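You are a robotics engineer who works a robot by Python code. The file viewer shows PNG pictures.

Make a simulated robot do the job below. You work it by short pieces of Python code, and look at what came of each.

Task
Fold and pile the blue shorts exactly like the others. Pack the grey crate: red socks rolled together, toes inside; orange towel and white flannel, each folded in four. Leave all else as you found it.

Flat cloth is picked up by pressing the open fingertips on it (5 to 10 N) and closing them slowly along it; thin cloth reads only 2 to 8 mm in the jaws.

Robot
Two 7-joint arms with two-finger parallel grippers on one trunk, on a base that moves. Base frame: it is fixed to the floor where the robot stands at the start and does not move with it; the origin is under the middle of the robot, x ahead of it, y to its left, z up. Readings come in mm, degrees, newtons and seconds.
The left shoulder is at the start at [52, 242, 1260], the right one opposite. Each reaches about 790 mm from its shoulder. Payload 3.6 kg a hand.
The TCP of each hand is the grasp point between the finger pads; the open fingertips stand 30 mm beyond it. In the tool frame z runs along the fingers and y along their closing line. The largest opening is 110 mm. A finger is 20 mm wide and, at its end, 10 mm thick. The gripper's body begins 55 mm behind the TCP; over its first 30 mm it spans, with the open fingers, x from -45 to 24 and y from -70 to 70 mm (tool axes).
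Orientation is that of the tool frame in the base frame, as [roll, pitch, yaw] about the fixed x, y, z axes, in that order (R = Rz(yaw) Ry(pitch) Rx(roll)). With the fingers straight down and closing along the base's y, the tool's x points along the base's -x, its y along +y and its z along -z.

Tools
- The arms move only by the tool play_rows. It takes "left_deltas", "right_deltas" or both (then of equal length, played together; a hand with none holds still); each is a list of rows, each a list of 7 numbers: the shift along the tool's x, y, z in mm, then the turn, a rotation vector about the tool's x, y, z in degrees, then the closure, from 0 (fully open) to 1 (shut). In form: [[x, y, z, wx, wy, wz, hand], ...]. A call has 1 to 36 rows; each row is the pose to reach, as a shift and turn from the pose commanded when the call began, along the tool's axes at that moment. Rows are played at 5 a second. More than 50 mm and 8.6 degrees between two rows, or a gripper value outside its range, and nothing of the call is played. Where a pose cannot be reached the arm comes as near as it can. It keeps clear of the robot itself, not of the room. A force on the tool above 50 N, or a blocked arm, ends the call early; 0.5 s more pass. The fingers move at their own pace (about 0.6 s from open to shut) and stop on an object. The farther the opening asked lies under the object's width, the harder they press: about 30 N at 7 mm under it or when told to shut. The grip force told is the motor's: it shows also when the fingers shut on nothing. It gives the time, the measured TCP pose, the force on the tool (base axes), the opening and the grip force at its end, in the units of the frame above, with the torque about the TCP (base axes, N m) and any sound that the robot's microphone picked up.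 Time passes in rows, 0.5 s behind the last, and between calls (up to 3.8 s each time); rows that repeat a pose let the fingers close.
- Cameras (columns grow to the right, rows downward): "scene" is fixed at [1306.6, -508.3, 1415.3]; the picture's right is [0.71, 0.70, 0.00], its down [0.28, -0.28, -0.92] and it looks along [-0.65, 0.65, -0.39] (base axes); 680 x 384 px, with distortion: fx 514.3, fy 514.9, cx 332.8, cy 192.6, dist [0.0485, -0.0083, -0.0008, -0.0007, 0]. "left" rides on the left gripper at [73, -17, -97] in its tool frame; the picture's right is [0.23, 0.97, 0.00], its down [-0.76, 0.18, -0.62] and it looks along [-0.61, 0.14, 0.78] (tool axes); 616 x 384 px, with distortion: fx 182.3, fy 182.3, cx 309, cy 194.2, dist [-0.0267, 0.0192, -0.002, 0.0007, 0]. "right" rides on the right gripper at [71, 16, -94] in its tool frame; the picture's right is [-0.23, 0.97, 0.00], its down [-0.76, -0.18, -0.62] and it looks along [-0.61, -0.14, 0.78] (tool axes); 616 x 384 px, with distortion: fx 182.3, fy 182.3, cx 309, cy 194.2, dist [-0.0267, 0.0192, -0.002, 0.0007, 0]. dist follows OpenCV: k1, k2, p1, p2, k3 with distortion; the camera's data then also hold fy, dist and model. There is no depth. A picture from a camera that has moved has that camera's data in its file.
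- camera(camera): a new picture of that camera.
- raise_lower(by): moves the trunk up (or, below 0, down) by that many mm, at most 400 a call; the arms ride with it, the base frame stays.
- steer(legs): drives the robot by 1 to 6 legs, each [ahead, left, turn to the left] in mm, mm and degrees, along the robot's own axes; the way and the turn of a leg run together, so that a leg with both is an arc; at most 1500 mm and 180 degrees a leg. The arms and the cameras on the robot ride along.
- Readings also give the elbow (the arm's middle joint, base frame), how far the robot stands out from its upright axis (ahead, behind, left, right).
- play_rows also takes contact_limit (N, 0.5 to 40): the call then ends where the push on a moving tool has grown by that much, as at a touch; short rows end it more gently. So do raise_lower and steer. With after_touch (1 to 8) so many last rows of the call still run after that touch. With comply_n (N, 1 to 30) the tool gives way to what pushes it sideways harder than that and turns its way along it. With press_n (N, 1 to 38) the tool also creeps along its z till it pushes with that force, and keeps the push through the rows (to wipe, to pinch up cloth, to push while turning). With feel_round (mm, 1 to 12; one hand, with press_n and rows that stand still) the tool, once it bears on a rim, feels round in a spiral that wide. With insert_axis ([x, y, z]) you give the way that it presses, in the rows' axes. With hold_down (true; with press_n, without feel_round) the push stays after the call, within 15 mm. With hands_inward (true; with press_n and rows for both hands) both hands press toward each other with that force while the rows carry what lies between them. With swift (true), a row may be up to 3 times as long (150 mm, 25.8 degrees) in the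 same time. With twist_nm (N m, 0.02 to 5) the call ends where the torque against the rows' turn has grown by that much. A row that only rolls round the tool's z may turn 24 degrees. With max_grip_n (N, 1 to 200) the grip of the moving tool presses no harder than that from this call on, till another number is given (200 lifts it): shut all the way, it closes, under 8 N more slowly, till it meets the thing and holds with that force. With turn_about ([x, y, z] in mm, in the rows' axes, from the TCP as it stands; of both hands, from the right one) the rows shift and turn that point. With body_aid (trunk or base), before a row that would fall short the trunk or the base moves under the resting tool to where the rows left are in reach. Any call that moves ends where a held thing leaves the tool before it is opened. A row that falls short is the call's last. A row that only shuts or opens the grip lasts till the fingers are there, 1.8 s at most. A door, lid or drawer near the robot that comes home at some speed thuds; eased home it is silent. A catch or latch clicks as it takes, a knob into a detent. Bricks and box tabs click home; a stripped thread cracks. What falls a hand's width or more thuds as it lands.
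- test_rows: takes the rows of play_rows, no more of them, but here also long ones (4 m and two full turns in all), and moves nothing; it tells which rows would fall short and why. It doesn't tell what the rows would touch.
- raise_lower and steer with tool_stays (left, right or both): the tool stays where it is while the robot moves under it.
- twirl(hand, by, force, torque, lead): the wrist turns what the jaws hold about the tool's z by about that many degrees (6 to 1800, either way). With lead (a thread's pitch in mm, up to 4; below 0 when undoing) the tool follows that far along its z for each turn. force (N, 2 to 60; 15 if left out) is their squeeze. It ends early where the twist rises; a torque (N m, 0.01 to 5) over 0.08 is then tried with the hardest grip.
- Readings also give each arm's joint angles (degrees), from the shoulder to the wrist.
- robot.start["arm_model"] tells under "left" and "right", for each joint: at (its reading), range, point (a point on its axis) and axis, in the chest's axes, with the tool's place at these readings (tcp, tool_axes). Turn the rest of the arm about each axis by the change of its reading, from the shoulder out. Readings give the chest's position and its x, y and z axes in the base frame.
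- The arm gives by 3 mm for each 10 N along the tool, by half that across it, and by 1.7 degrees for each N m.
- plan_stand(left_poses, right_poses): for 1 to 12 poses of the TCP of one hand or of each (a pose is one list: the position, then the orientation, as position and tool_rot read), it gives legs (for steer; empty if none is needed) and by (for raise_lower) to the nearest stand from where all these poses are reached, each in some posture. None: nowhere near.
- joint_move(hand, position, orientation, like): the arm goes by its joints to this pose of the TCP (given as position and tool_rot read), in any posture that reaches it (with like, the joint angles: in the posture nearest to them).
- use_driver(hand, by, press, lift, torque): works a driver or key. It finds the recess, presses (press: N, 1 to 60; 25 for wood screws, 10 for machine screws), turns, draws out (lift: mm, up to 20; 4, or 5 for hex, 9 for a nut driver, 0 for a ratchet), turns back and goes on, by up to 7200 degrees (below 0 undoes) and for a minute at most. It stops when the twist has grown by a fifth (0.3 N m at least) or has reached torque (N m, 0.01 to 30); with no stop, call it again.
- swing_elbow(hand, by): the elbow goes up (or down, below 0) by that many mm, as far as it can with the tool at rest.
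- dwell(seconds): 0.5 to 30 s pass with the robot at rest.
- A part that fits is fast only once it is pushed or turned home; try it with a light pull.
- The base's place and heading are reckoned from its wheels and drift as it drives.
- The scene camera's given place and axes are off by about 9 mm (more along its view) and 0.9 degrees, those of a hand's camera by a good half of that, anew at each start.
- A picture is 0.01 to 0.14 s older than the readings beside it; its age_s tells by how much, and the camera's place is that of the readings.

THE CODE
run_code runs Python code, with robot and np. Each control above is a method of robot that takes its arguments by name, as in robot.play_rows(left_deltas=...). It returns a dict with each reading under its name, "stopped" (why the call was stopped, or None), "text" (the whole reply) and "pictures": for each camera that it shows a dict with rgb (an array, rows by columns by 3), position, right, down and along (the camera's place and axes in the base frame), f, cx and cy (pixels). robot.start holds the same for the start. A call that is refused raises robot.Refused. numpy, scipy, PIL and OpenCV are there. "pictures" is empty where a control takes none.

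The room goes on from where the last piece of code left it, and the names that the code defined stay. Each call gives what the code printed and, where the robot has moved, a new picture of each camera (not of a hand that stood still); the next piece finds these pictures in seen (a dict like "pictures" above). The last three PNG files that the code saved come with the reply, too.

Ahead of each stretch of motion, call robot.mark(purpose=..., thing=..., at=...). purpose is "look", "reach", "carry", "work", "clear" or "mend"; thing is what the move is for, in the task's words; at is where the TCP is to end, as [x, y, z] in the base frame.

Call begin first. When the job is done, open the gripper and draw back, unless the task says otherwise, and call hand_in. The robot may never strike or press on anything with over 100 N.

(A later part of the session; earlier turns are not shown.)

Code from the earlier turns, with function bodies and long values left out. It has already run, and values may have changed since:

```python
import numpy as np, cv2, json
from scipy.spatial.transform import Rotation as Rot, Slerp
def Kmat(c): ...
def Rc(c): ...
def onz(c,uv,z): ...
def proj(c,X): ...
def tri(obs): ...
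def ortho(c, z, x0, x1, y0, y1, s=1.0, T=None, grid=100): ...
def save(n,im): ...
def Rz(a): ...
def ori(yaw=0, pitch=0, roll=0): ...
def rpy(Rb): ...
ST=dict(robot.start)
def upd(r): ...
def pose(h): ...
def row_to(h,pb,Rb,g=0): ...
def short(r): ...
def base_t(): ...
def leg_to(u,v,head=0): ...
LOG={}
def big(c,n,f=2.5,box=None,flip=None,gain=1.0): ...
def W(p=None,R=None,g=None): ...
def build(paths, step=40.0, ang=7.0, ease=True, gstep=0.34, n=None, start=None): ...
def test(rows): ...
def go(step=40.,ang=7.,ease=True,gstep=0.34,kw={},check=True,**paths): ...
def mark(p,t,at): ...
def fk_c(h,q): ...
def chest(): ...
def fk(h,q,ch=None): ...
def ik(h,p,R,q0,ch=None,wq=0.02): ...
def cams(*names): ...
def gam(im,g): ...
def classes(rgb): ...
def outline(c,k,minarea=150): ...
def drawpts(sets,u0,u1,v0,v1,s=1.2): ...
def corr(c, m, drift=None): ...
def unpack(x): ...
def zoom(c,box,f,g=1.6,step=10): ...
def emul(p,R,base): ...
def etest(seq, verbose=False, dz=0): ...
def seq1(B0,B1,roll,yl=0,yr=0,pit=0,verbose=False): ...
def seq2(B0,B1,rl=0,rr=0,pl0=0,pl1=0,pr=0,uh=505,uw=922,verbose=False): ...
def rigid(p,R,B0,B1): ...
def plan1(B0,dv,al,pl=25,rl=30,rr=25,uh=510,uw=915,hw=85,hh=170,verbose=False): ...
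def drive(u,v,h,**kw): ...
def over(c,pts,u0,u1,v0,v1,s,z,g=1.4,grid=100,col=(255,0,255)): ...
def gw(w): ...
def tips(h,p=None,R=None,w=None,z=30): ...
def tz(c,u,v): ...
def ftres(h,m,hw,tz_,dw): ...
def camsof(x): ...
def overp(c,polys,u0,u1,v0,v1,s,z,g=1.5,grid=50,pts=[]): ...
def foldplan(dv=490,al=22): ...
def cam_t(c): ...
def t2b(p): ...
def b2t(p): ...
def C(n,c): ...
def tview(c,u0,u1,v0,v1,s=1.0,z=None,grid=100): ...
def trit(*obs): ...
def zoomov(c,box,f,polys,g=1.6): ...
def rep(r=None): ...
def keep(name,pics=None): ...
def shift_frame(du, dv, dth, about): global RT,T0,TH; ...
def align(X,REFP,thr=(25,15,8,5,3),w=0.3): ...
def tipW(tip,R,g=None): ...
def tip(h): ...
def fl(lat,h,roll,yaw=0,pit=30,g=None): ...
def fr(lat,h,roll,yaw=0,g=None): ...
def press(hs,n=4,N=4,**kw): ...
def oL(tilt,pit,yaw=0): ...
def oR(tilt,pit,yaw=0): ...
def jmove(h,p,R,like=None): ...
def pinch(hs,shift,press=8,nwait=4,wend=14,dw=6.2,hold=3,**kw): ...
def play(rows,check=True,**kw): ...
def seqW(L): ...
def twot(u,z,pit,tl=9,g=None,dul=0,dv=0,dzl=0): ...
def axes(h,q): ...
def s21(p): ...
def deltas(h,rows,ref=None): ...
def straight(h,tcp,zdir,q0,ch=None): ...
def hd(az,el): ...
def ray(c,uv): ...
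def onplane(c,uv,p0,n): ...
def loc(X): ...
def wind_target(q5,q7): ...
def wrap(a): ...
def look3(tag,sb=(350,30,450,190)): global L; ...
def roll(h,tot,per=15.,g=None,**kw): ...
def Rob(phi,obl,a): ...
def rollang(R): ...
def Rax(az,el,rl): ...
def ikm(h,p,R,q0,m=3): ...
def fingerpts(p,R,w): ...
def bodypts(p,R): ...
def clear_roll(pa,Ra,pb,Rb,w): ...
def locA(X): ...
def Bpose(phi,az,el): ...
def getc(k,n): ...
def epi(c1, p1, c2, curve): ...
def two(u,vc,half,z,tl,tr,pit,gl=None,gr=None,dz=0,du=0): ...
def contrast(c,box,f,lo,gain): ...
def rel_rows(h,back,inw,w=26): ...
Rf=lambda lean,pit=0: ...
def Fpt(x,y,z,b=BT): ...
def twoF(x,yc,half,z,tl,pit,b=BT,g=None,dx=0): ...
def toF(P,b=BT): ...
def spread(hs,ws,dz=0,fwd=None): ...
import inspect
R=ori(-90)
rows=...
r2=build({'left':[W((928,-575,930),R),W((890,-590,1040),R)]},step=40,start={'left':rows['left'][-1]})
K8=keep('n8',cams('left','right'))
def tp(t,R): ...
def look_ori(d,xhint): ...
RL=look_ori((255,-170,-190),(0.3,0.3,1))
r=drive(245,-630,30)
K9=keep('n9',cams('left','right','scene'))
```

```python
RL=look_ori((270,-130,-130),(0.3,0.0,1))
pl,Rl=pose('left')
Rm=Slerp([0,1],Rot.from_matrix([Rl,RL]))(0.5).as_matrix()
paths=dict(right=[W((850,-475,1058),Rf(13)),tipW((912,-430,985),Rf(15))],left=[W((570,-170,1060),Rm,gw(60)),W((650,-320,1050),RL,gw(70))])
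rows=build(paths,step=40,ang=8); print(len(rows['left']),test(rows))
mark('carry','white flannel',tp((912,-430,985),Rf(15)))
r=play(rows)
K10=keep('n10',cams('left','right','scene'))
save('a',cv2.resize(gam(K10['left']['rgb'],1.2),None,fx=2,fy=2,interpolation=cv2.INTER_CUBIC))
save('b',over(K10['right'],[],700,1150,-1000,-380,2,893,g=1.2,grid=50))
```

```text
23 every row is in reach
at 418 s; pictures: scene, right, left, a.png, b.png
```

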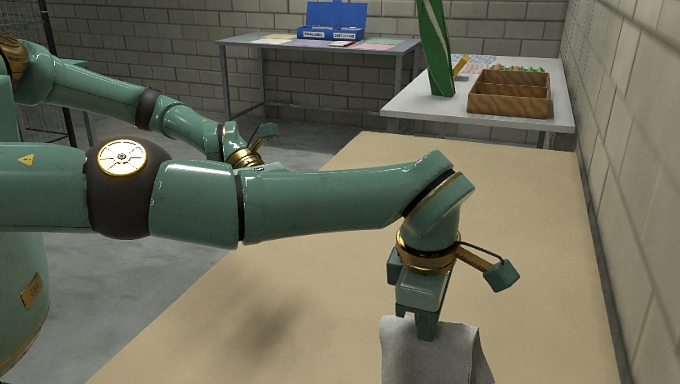

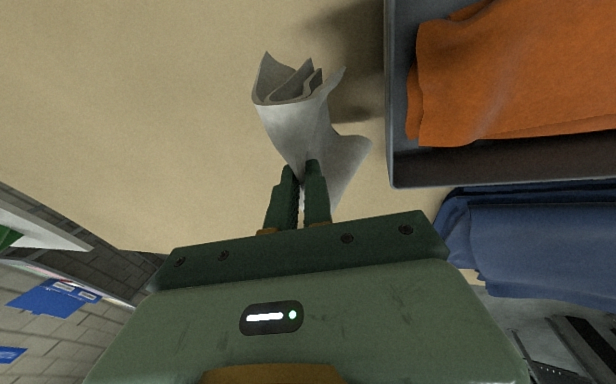

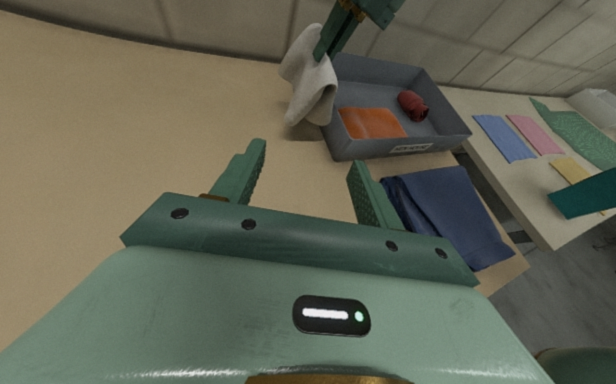

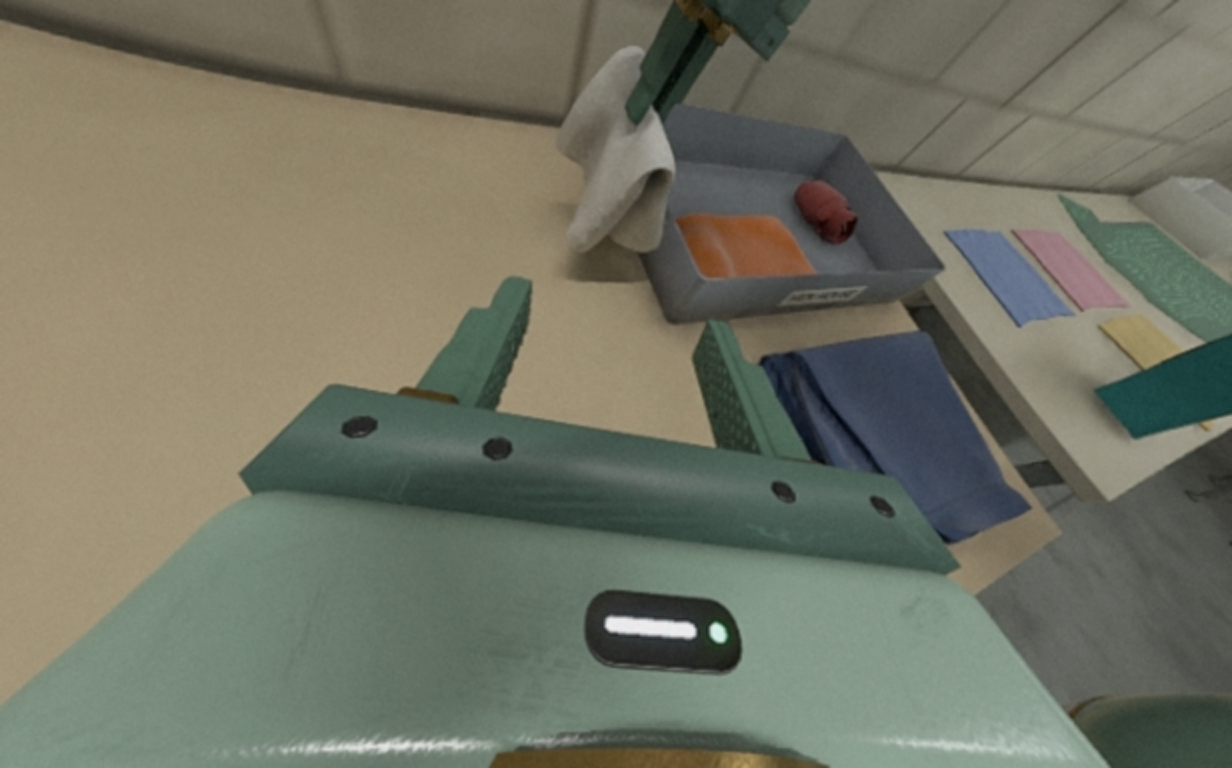

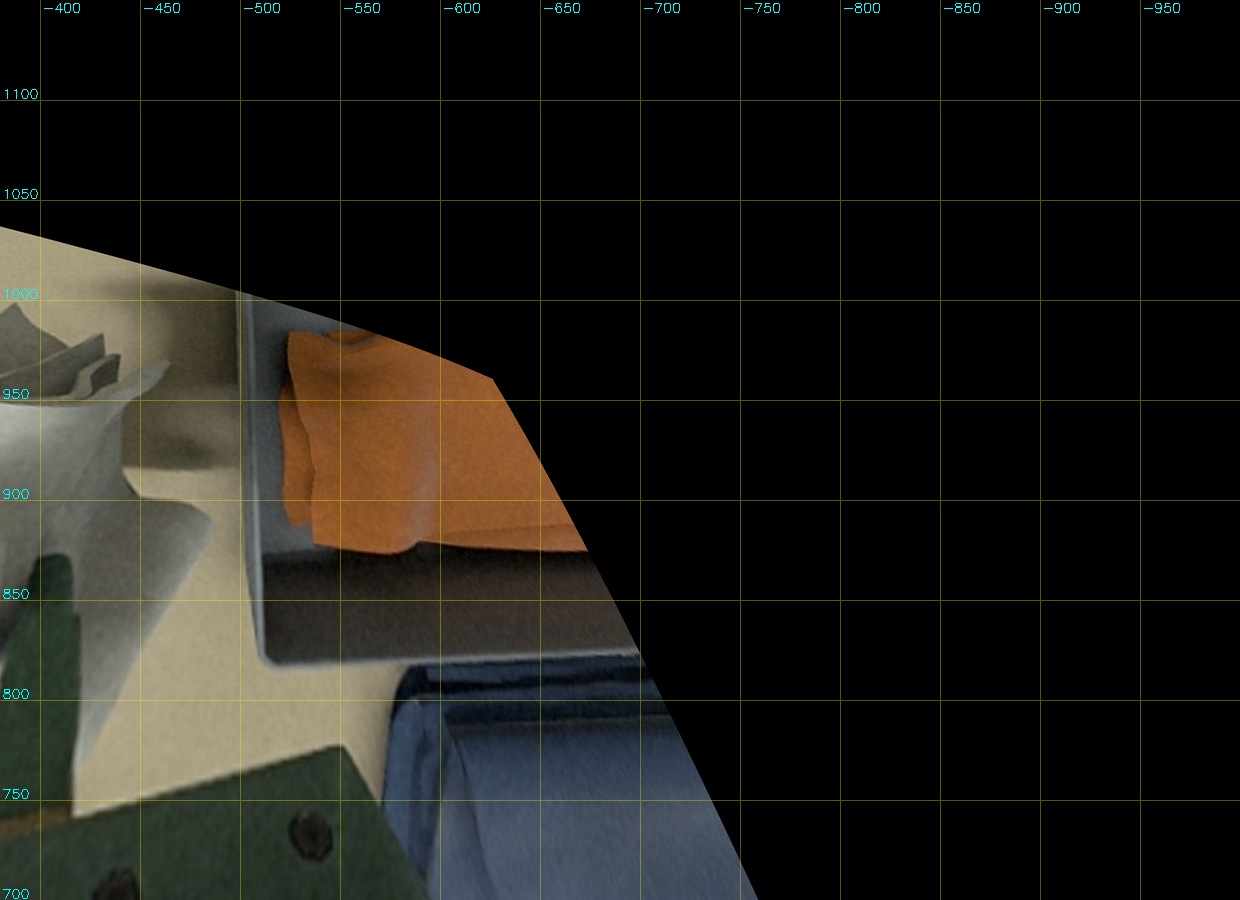

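```python
def avg(n,k=6):
    P=[cams(n)[n] for i in range(k)]; c=C(n,P[0]); c=dict(c); c['rgb']=np.mean([p['rgb'].astype(float) for p in P],0).astype(np.uint8); return c
cl=avg('left'); cr=avg('right'); LOG['n10a']={'left':cl,'right':cr}
save('a',np.hstack([zoom(cl,(260,10,360,140),7,1.5),zoom(cr,(240,40,390,222),5,1.5)]))
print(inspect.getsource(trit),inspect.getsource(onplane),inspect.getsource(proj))
```

```text
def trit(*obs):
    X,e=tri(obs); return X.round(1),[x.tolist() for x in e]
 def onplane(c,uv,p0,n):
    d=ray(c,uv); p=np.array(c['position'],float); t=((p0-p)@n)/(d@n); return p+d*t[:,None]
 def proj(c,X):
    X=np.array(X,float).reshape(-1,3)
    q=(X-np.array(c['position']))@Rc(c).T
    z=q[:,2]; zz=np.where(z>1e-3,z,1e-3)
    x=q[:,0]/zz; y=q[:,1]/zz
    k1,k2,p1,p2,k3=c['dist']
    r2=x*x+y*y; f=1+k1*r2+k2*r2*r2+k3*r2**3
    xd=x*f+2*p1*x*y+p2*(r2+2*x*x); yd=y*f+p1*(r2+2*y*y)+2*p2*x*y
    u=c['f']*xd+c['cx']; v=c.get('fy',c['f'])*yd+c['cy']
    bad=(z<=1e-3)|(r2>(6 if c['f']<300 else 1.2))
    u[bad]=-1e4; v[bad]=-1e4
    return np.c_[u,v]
at 418 s; pictures: a.png
```

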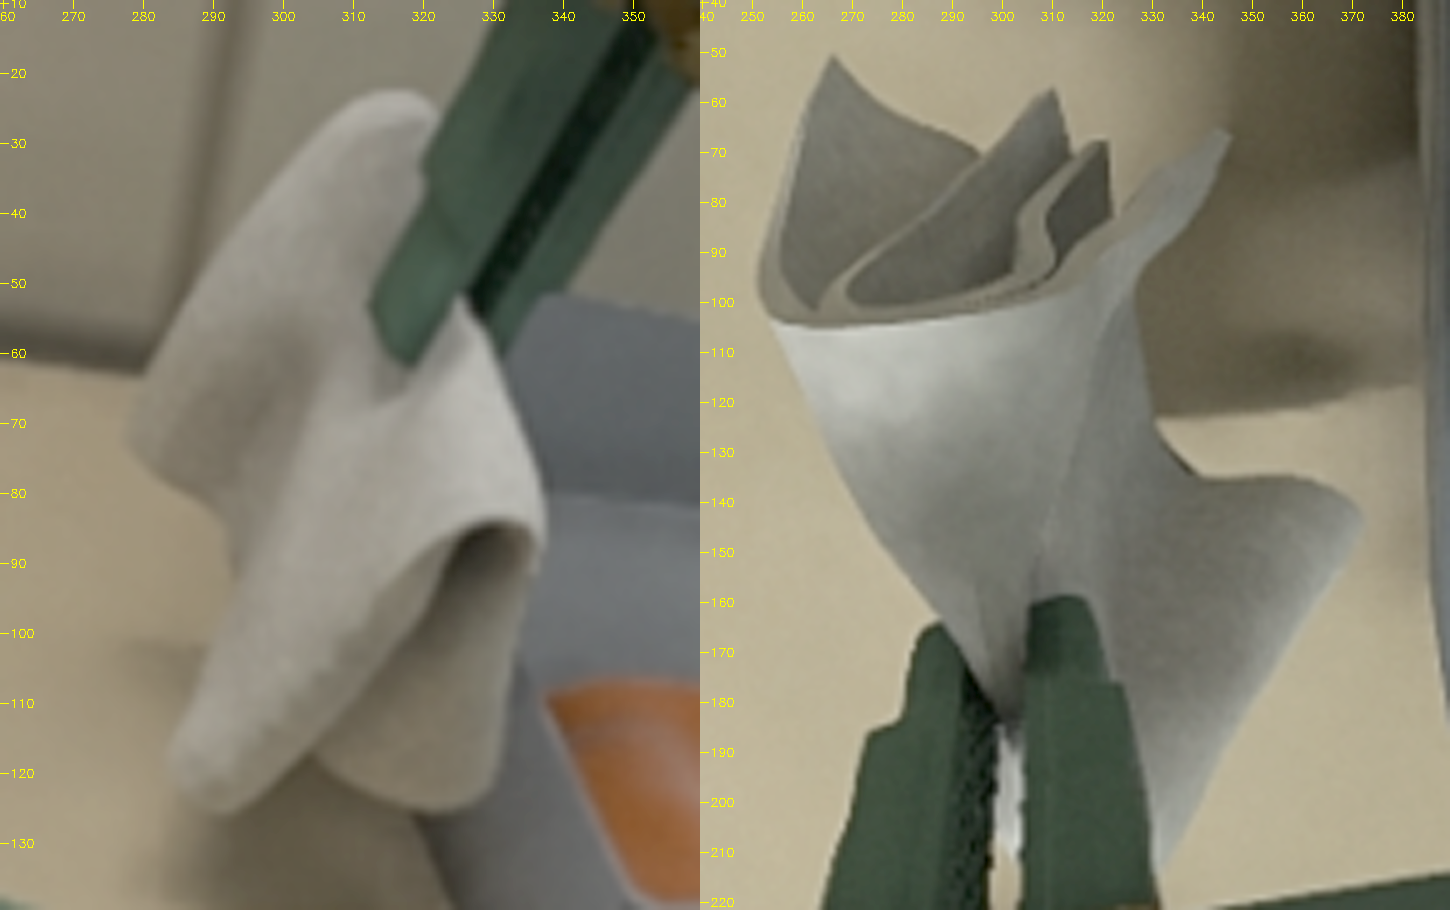

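```python
print(trit((cl,(327,122)),(cr,(370,142))))
print(trit((cl,(278,72)),(cr,(266,51))))
print(tip('right'))
for px in [(289,124),(284,116),(327,122),(335,86)]:
    print(px,[onplane(cl,np.array([px],float),np.array([u,0,0.]),np.array([1.,0,0]))[0].round(0) for u in (845,860,875)])
for px in [(266,51),(310,58),(320,68),(344,66)]:
    print(px,[onz(cr,px,z).round(0) for z in (880,900,920)])
# towel in this frame
print([onz(cl,px,822).round(0) for px in [(339,108),(352,138),(387,108),(406,137)]])
save('a',over(cl,[],780,1180,-1050,-470,2,822,g=1.3,grid=50))
```

```text
(array([ 880.4, -490. ,  883.3]), [[-2.7, -0.7], [4.6, 2.3]])
(array([ 995.7, -399.6,  909.5]), [[-1.5, -1.6], [4.5, 1.6]])
[ 910.31150853 -431.92732555  984.9821442 ]
(289, 124) [array([ 845., -391.,  906.]), array([ 860., -398.,  892.]), array([ 875., -406.,  877.])]
(284, 116) [array([ 845., -377.,  924.]), array([ 860., -384.,  911.]), array([ 875., -390.,  897.])]
(327, 122) [array([ 845., -469.,  915.]), array([ 860., -481.,  901.]), array([ 875., -494.,  887.])]
(335, 86) [array([ 845., -449.,  991.]), array([ 860., -460.,  981.]), array([ 875., -470.,  971.])]
(266, 51) [array([ 999., -382.,  880.]), array([ 998., -391.,  900.]), array([ 997., -401.,  920.])]
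(310, 58) [array([ 983., -428.,  880.]), array([ 983., -433.,  900.]), array([ 984., -439.,  920.])]
(320, 68) [array([ 972., -437.,  880.]), array([ 974., -441.,  900.]), array([ 975., -446.,  920.])]
(344, 66) [array([ 969., -462.,  880.]), array([ 970., -464.,  900.]), array([ 972., -467.,  920.])]
[array([1004., -614.,  822.]), array([ 887., -610.,  822.]), array([1025., -829.,  822.]), array([ 892., -839.,  822.])]
at 418 s; pictures: a.png
```

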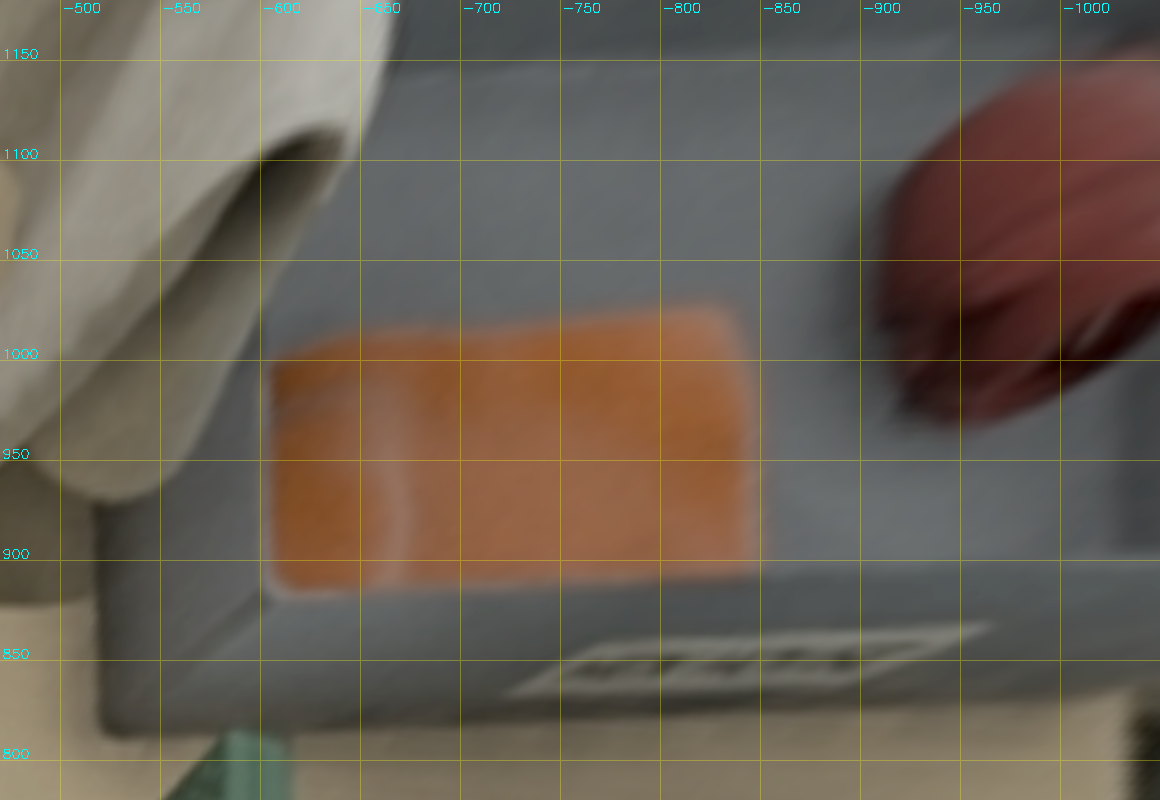

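```python
path=[tipW((913,-472,958),Rf(21)),tipW((914,-530,936),Rf(33)),tipW((915,-590,914),Rf(44)),tipW((916,-640,888),Rf(50)),tipW((917,-685,868),Rf(54))]
rows=build({'right':path},step=22,ang=6); print(len(rows['right']),test(rows))
mark('carry','white flannel',tp((918,-748,850),Rf(55)))
r=play(rows,check=False)
print(tip('right'),ST['right_wrist_force'],ST['right_grip_width'])
cl=avg('left',3); cr=avg('right',3); LOG['n11']={'left':cl,'right':cr}
save('a',np.hstack([zoom(cl,(320,60,440,160),7,1.5),zoom(cr,(200,20,420,220),3,1.3)[:600].repeat(1,0) if 0 else cv2.resize(zoom(cr,(200,20,420,220),4,1.3),(770,700))]))
```

```text
15 every row is in reach
[ 918.62907871 -682.69903098  866.89400363] [1.2, 1.0, -2.4] 7.9
at 422 s; pictures: scene, right, a.png
```

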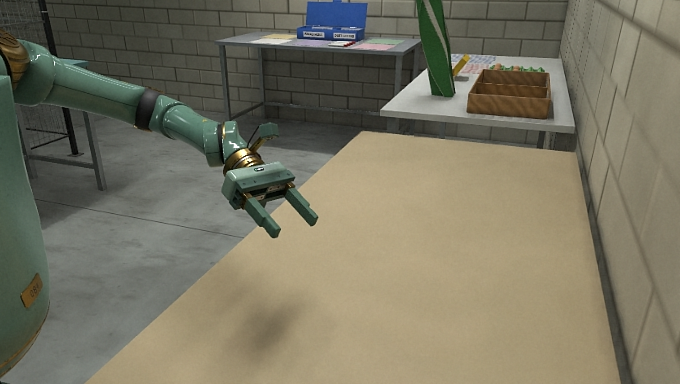

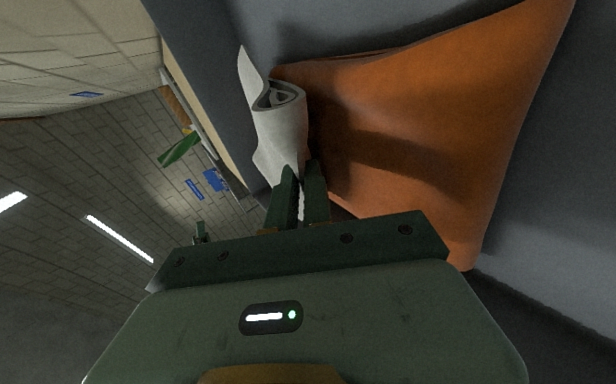

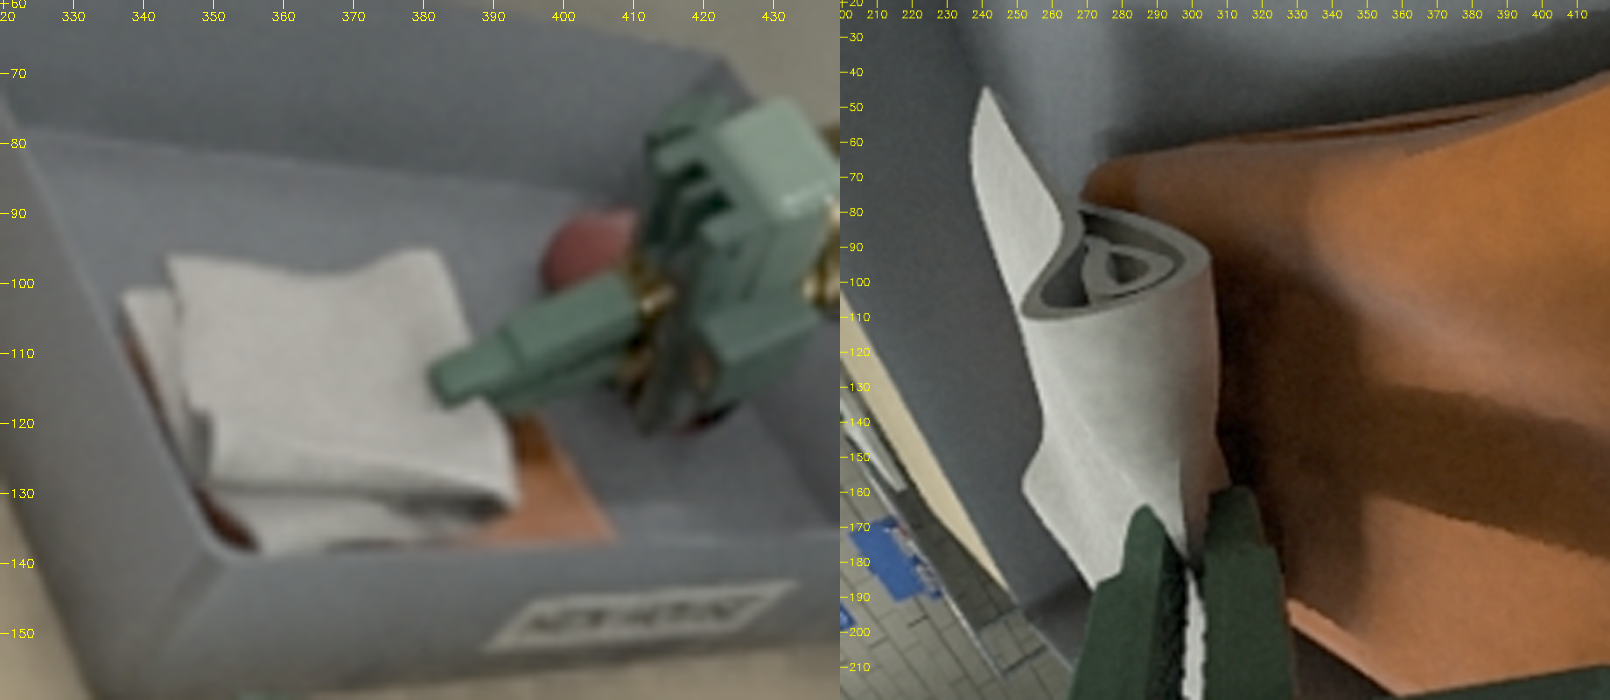

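```python
path=[tipW((918,-720,858),Rf(55)),tipW((918,-748,849),Rf(55))]
r=go(step=16,right=path)
print(tip('right'),ST['right_wrist_force'],ST['right_grip_width'])
cl=avg('left',3); cr=avg('right',3); LOG['n12']={'left':cl,'right':cr}
save('a',np.hstack([zoom(cl,(320,60,440,160),7,1.5),cv2.resize(zoom(cr,(200,20,420,220),4,1.3),(770,700))]))
```

```text
[ 917.66026879 -747.81032764  849.60705685] [1.6, 0.5, -1.9] 7.9
at 423 s; pictures: scene, right, a.png
```

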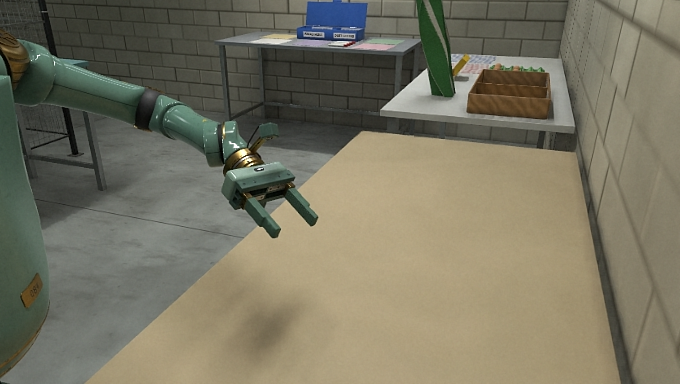

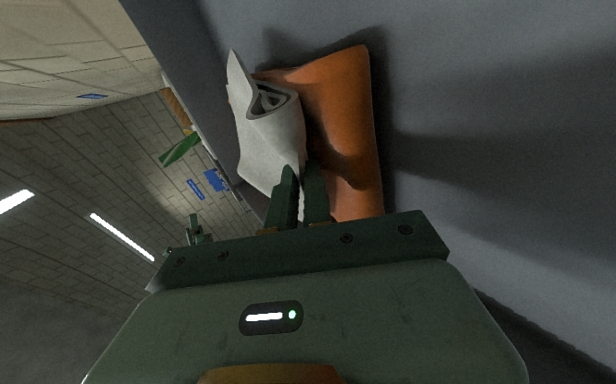

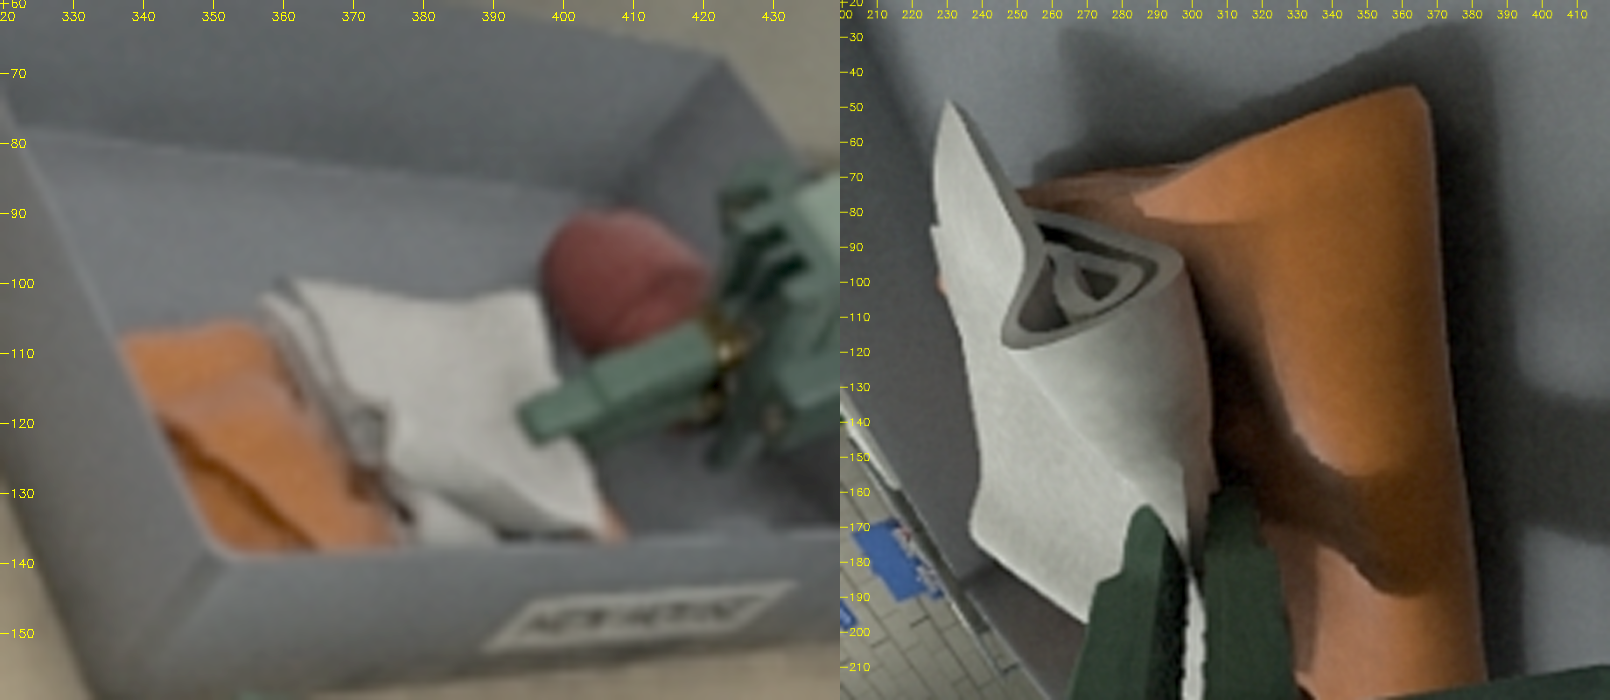

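```python
a=over(cl,[],820,1080,-900,-560,4,828,g=1.4,grid=20)
b=over(LOG['n10a']['left'],[],820,1080,-900,-560,4,828,g=1.4,grid=20)
save('a',a); save('b',b)
save('c',zoom(avg('left',8),(325,85,420,145),14,1.6))
```

```text
at 423 s; pictures: a.png, b.png, c.png
```

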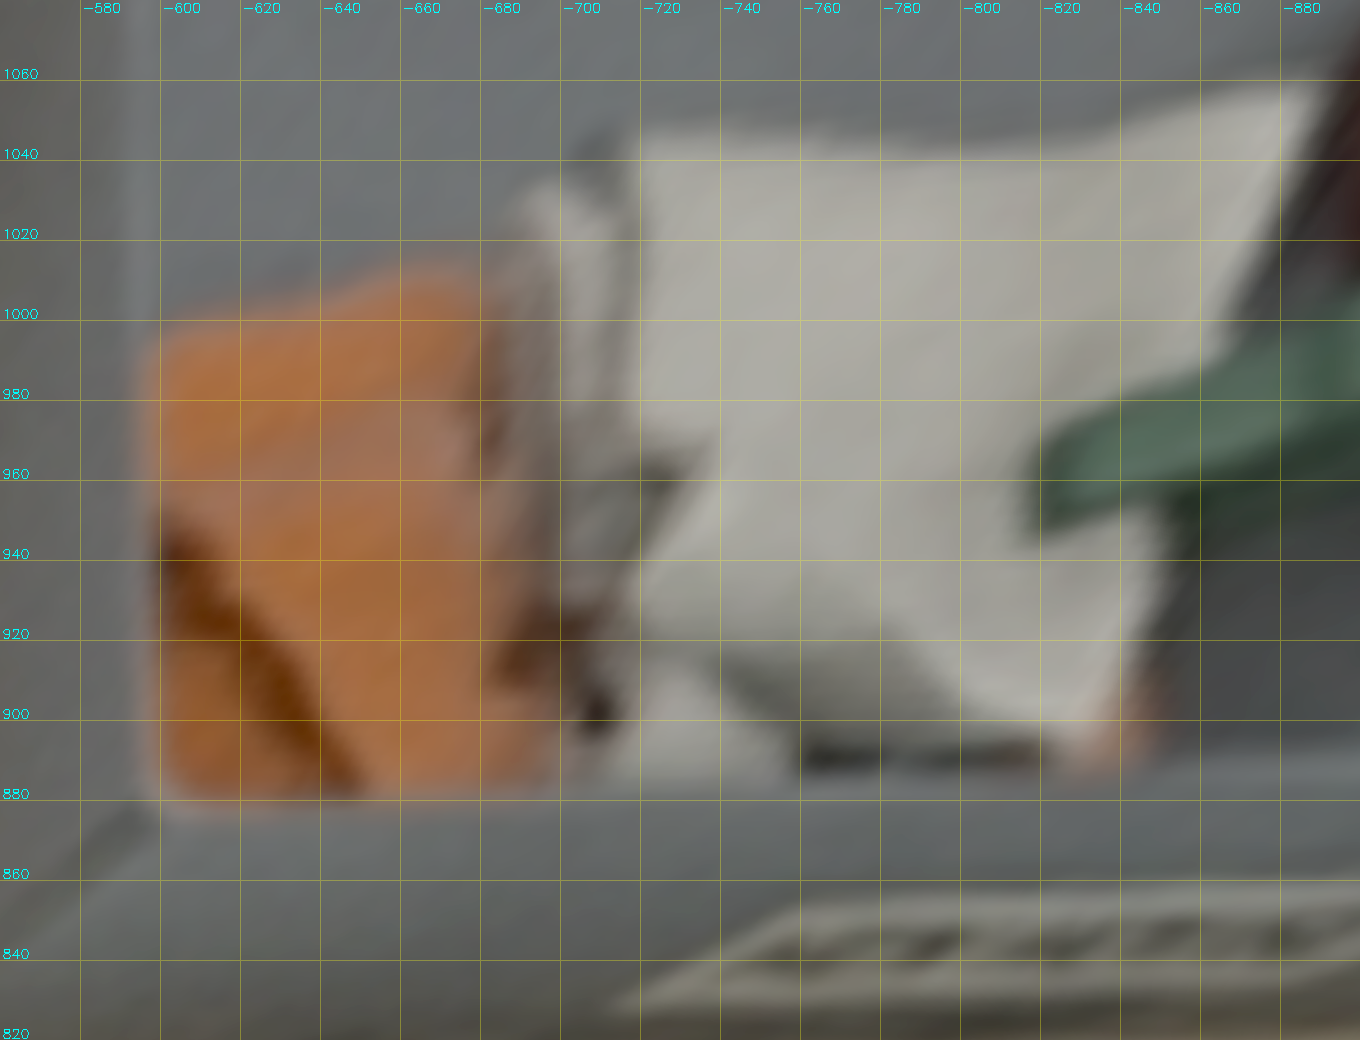

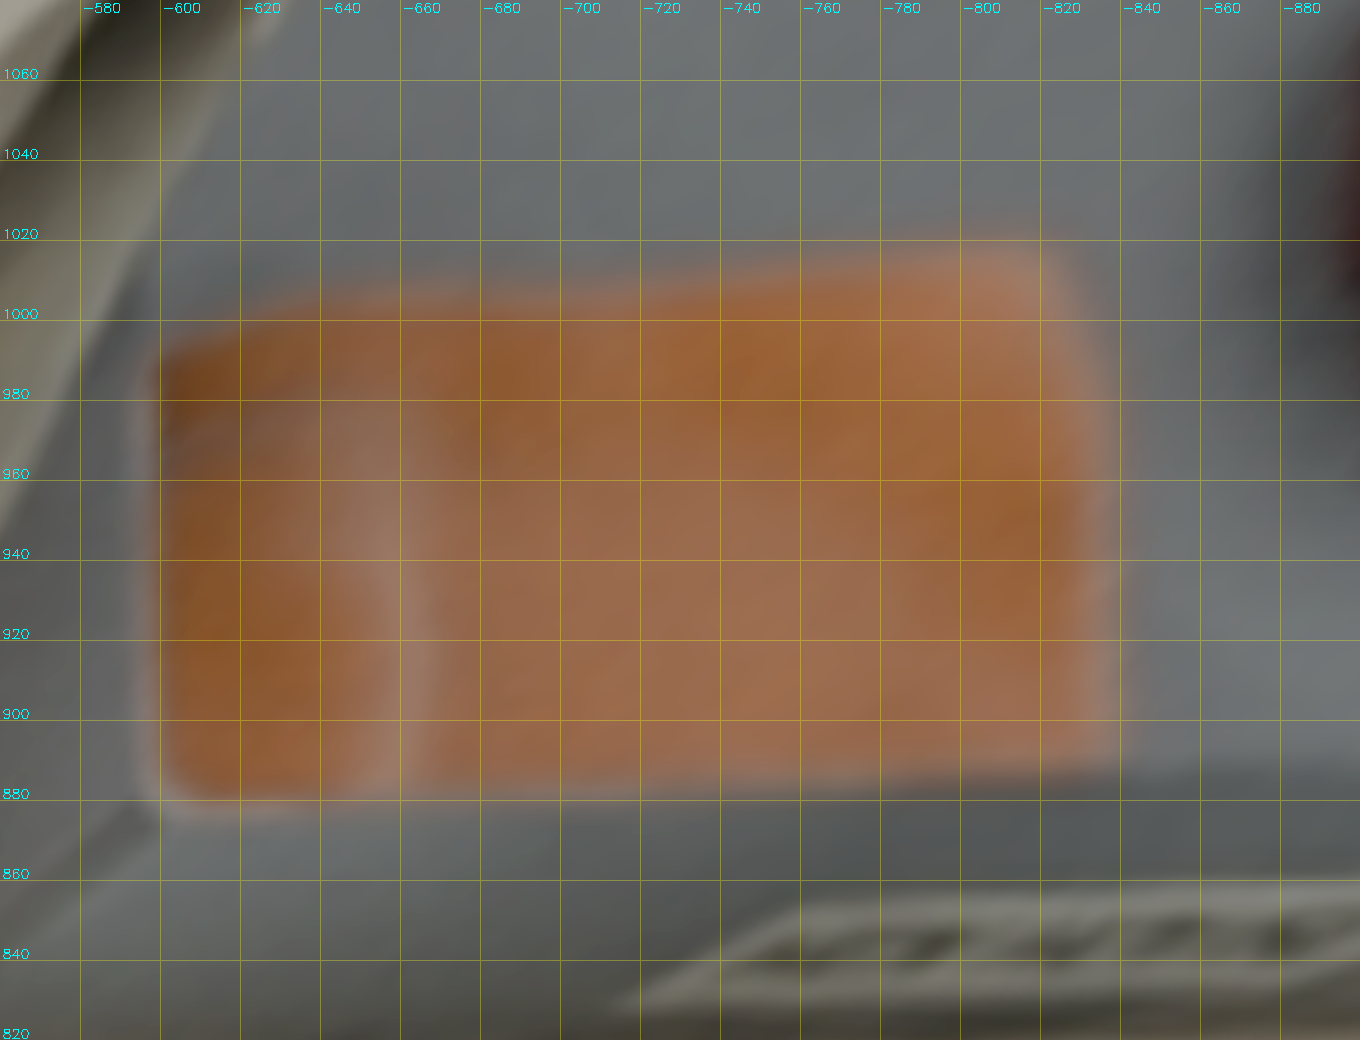

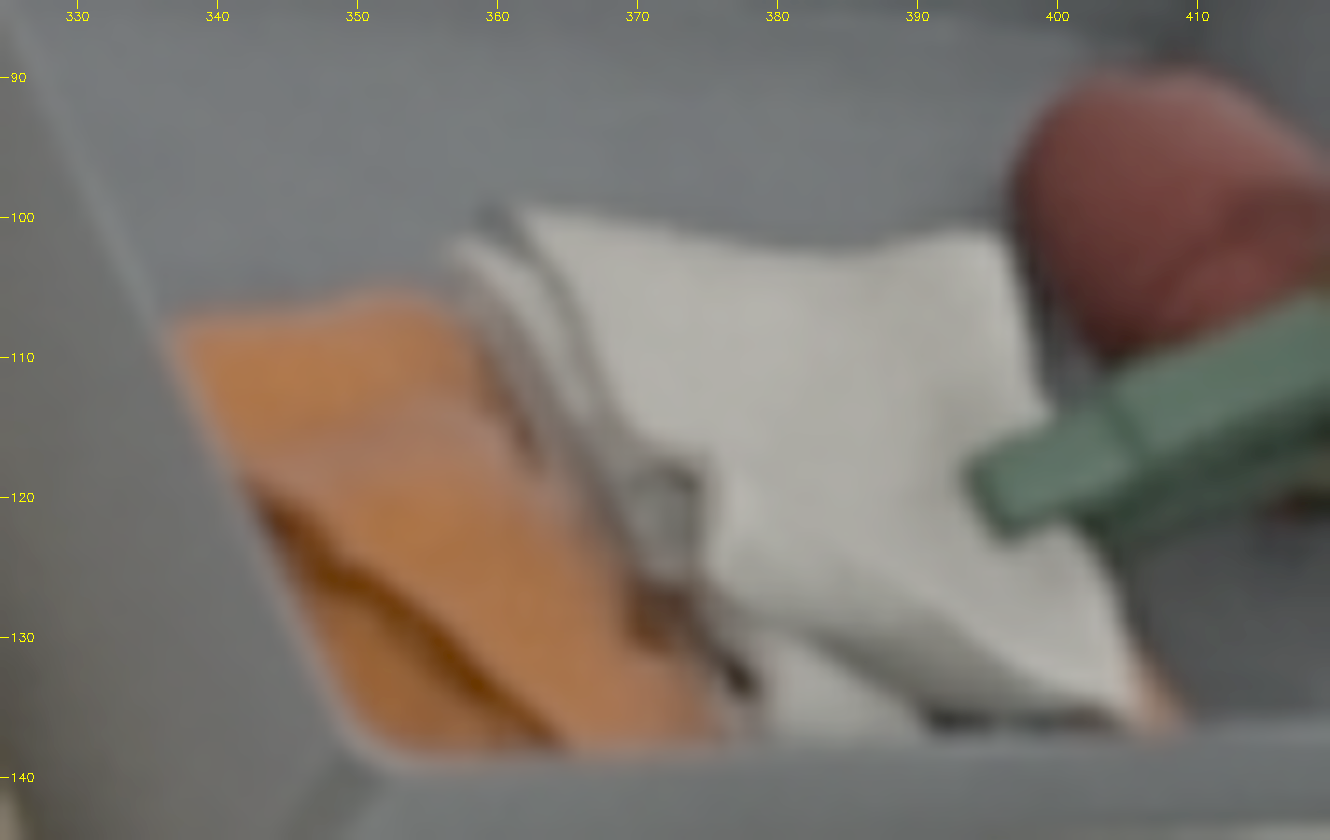

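```python
mark('mend','orange towel',tp((917,-705,851),Rf(52)))
r=go(step=12,right=[tipW((917,-705,851),Rf(52))])
print(tip('right'),ST['right_wrist_force'],ST['right_grip_width'])
cl=avg('left',4); cr=avg('right',3); LOG['n13']={'left':cl,'right':cr}
save('a',np.hstack([zoom(cl,(320,60,440,160),7,1.5),cv2.resize(zoom(cr,(200,20,420,220),4,1.3),(770,700))]))
save('b',over(cl,[],820,1080,-900,-560,3,828,g=1.4,grid=20))
```

```text
[ 917.12584926 -705.36087479  851.07169661] [1.8, -0.3, -1.1] 7.9
at 425 s; pictures: scene, right, a.png, b.png
```

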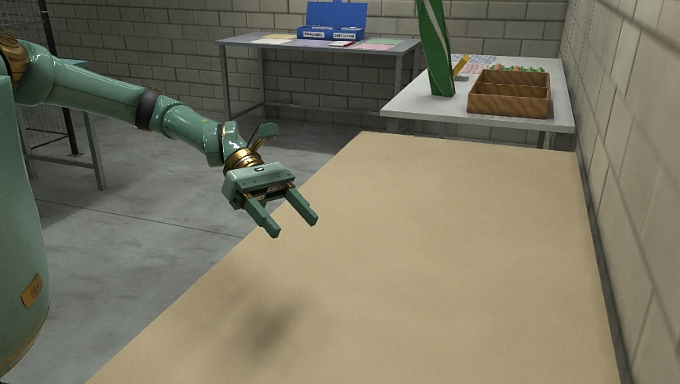

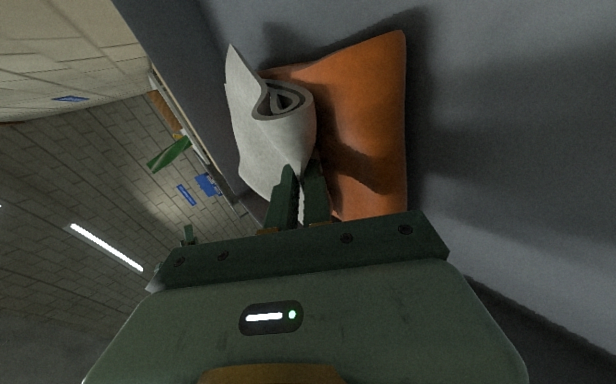

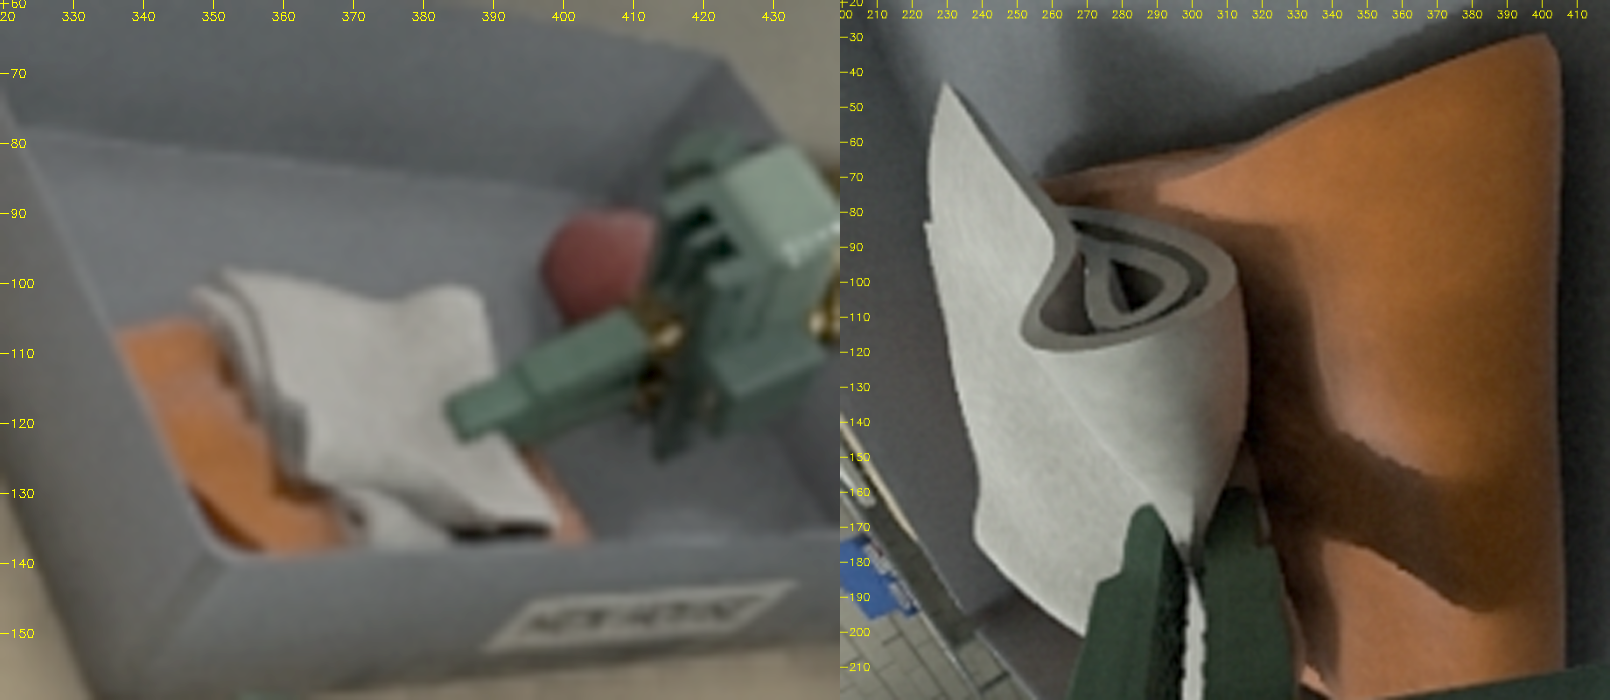

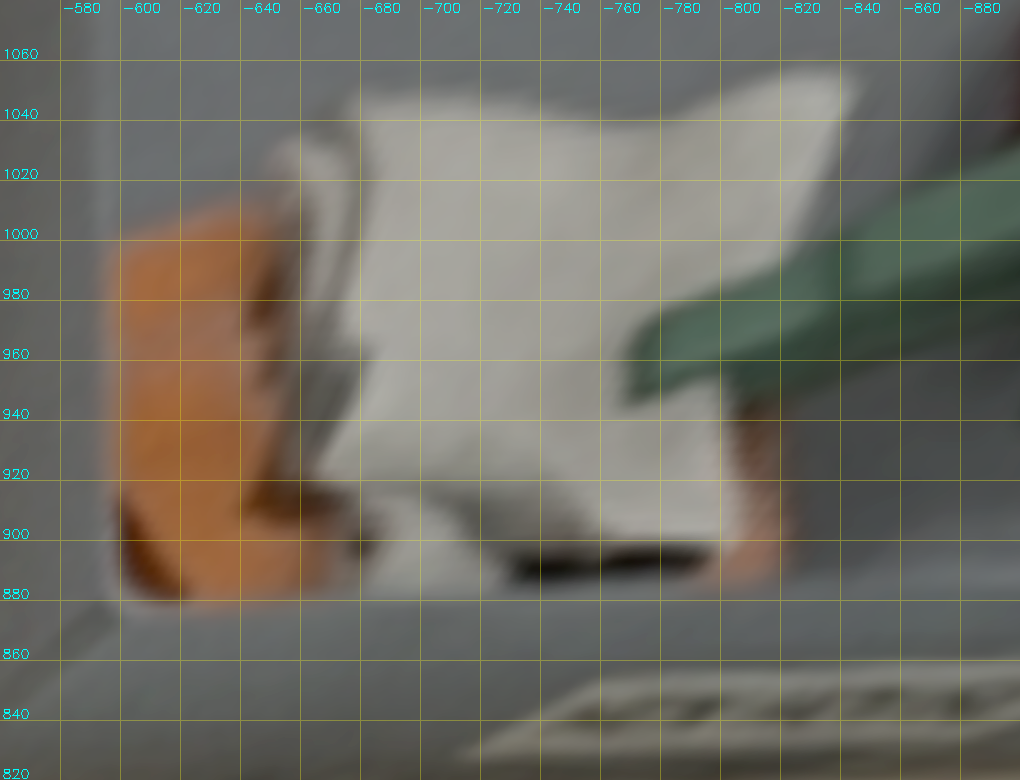

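```python
mark('mend','white flannel',tp((917,-590,1000),Rf(38)))
rows=build({'right':[tipW((917,-690,885),Rf(50)),tipW((917,-655,930),Rf(46)),tipW((917,-615,975),Rf(41)),tipW((917,-590,1000),Rf(38))]},step=25)
r=play(rows)
print(tip('right'),ST['right_wrist_force'],ST['right_grip_width'])
cl=avg('left',4); cr=avg('right',3); LOG['n14']={'left':cl,'right':cr}
save('a',np.hstack([zoom(cl,(310,20,440,160),6,1.5),cv2.resize(zoom(cr,(200,0,616,260),3,1.3),(1344,840))]))
save('b',over(cr,[],800,1080,-880,-490,3,825,g=1.4,grid=20))
```

```text
[ 917.42470627 -589.79940632  999.96000145] [0.8, 0.1, -1.9] 7.9
at 428 s; pictures: scene, right, b.png
```

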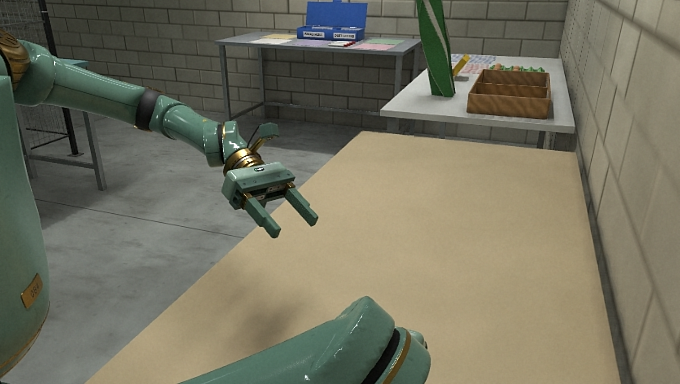

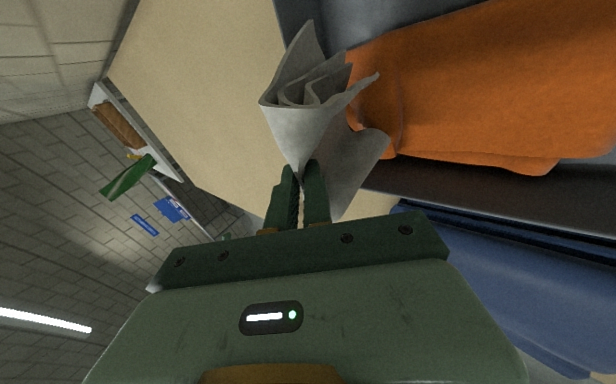

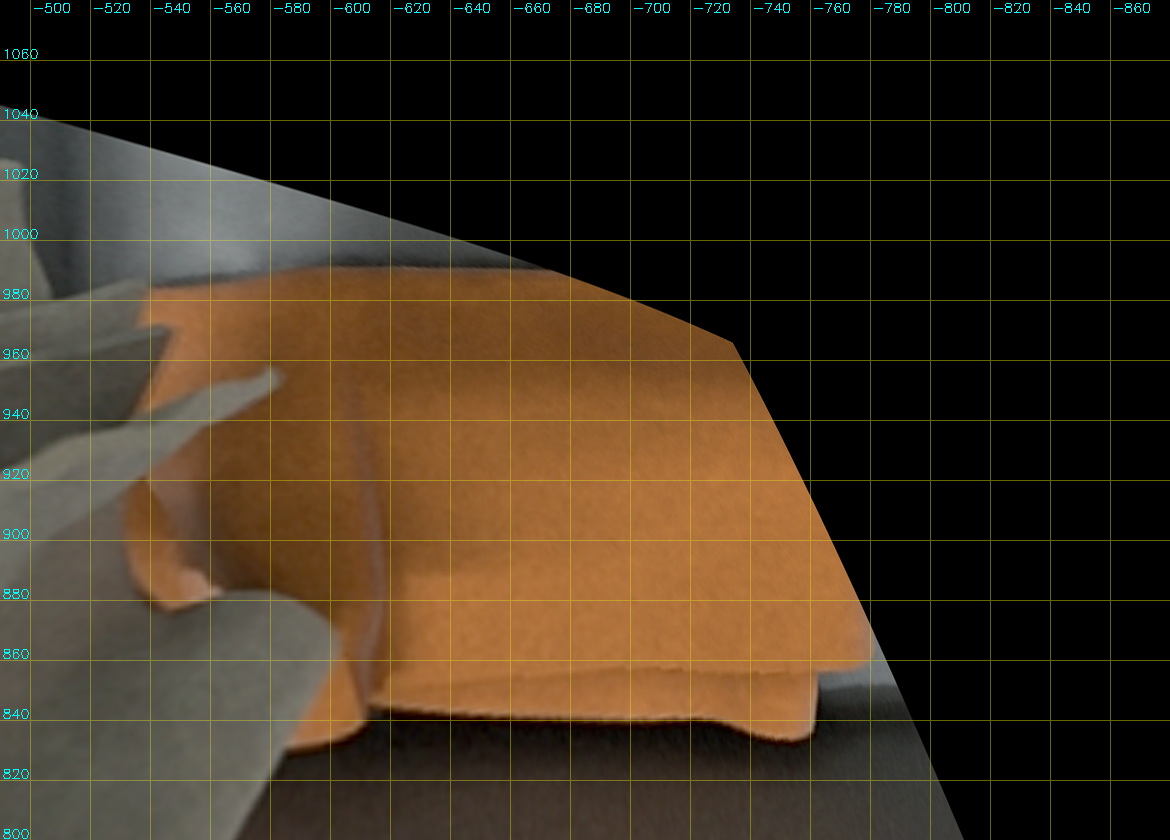

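```python
cl=avg('left',8); cr=avg('right',6); LOG['n14']={'left':cl,'right':cr}
save('a',zoom(cl,(325,85,420,145),14,1.6))
save('b',zoom(cr,(320,20,480,180),7,1.5))
save('c',over(cl,[],820,1080,-900,-560,3,828,g=1.4,grid=20))
print(cl['position'],cr['position'])
```

```text
[ 598.40849264 -269.37678048 1149.33794456] [ 996.27536786 -692.61152471 1089.27335669]
at 429 s; pictures: a.png, b.png, c.png
```

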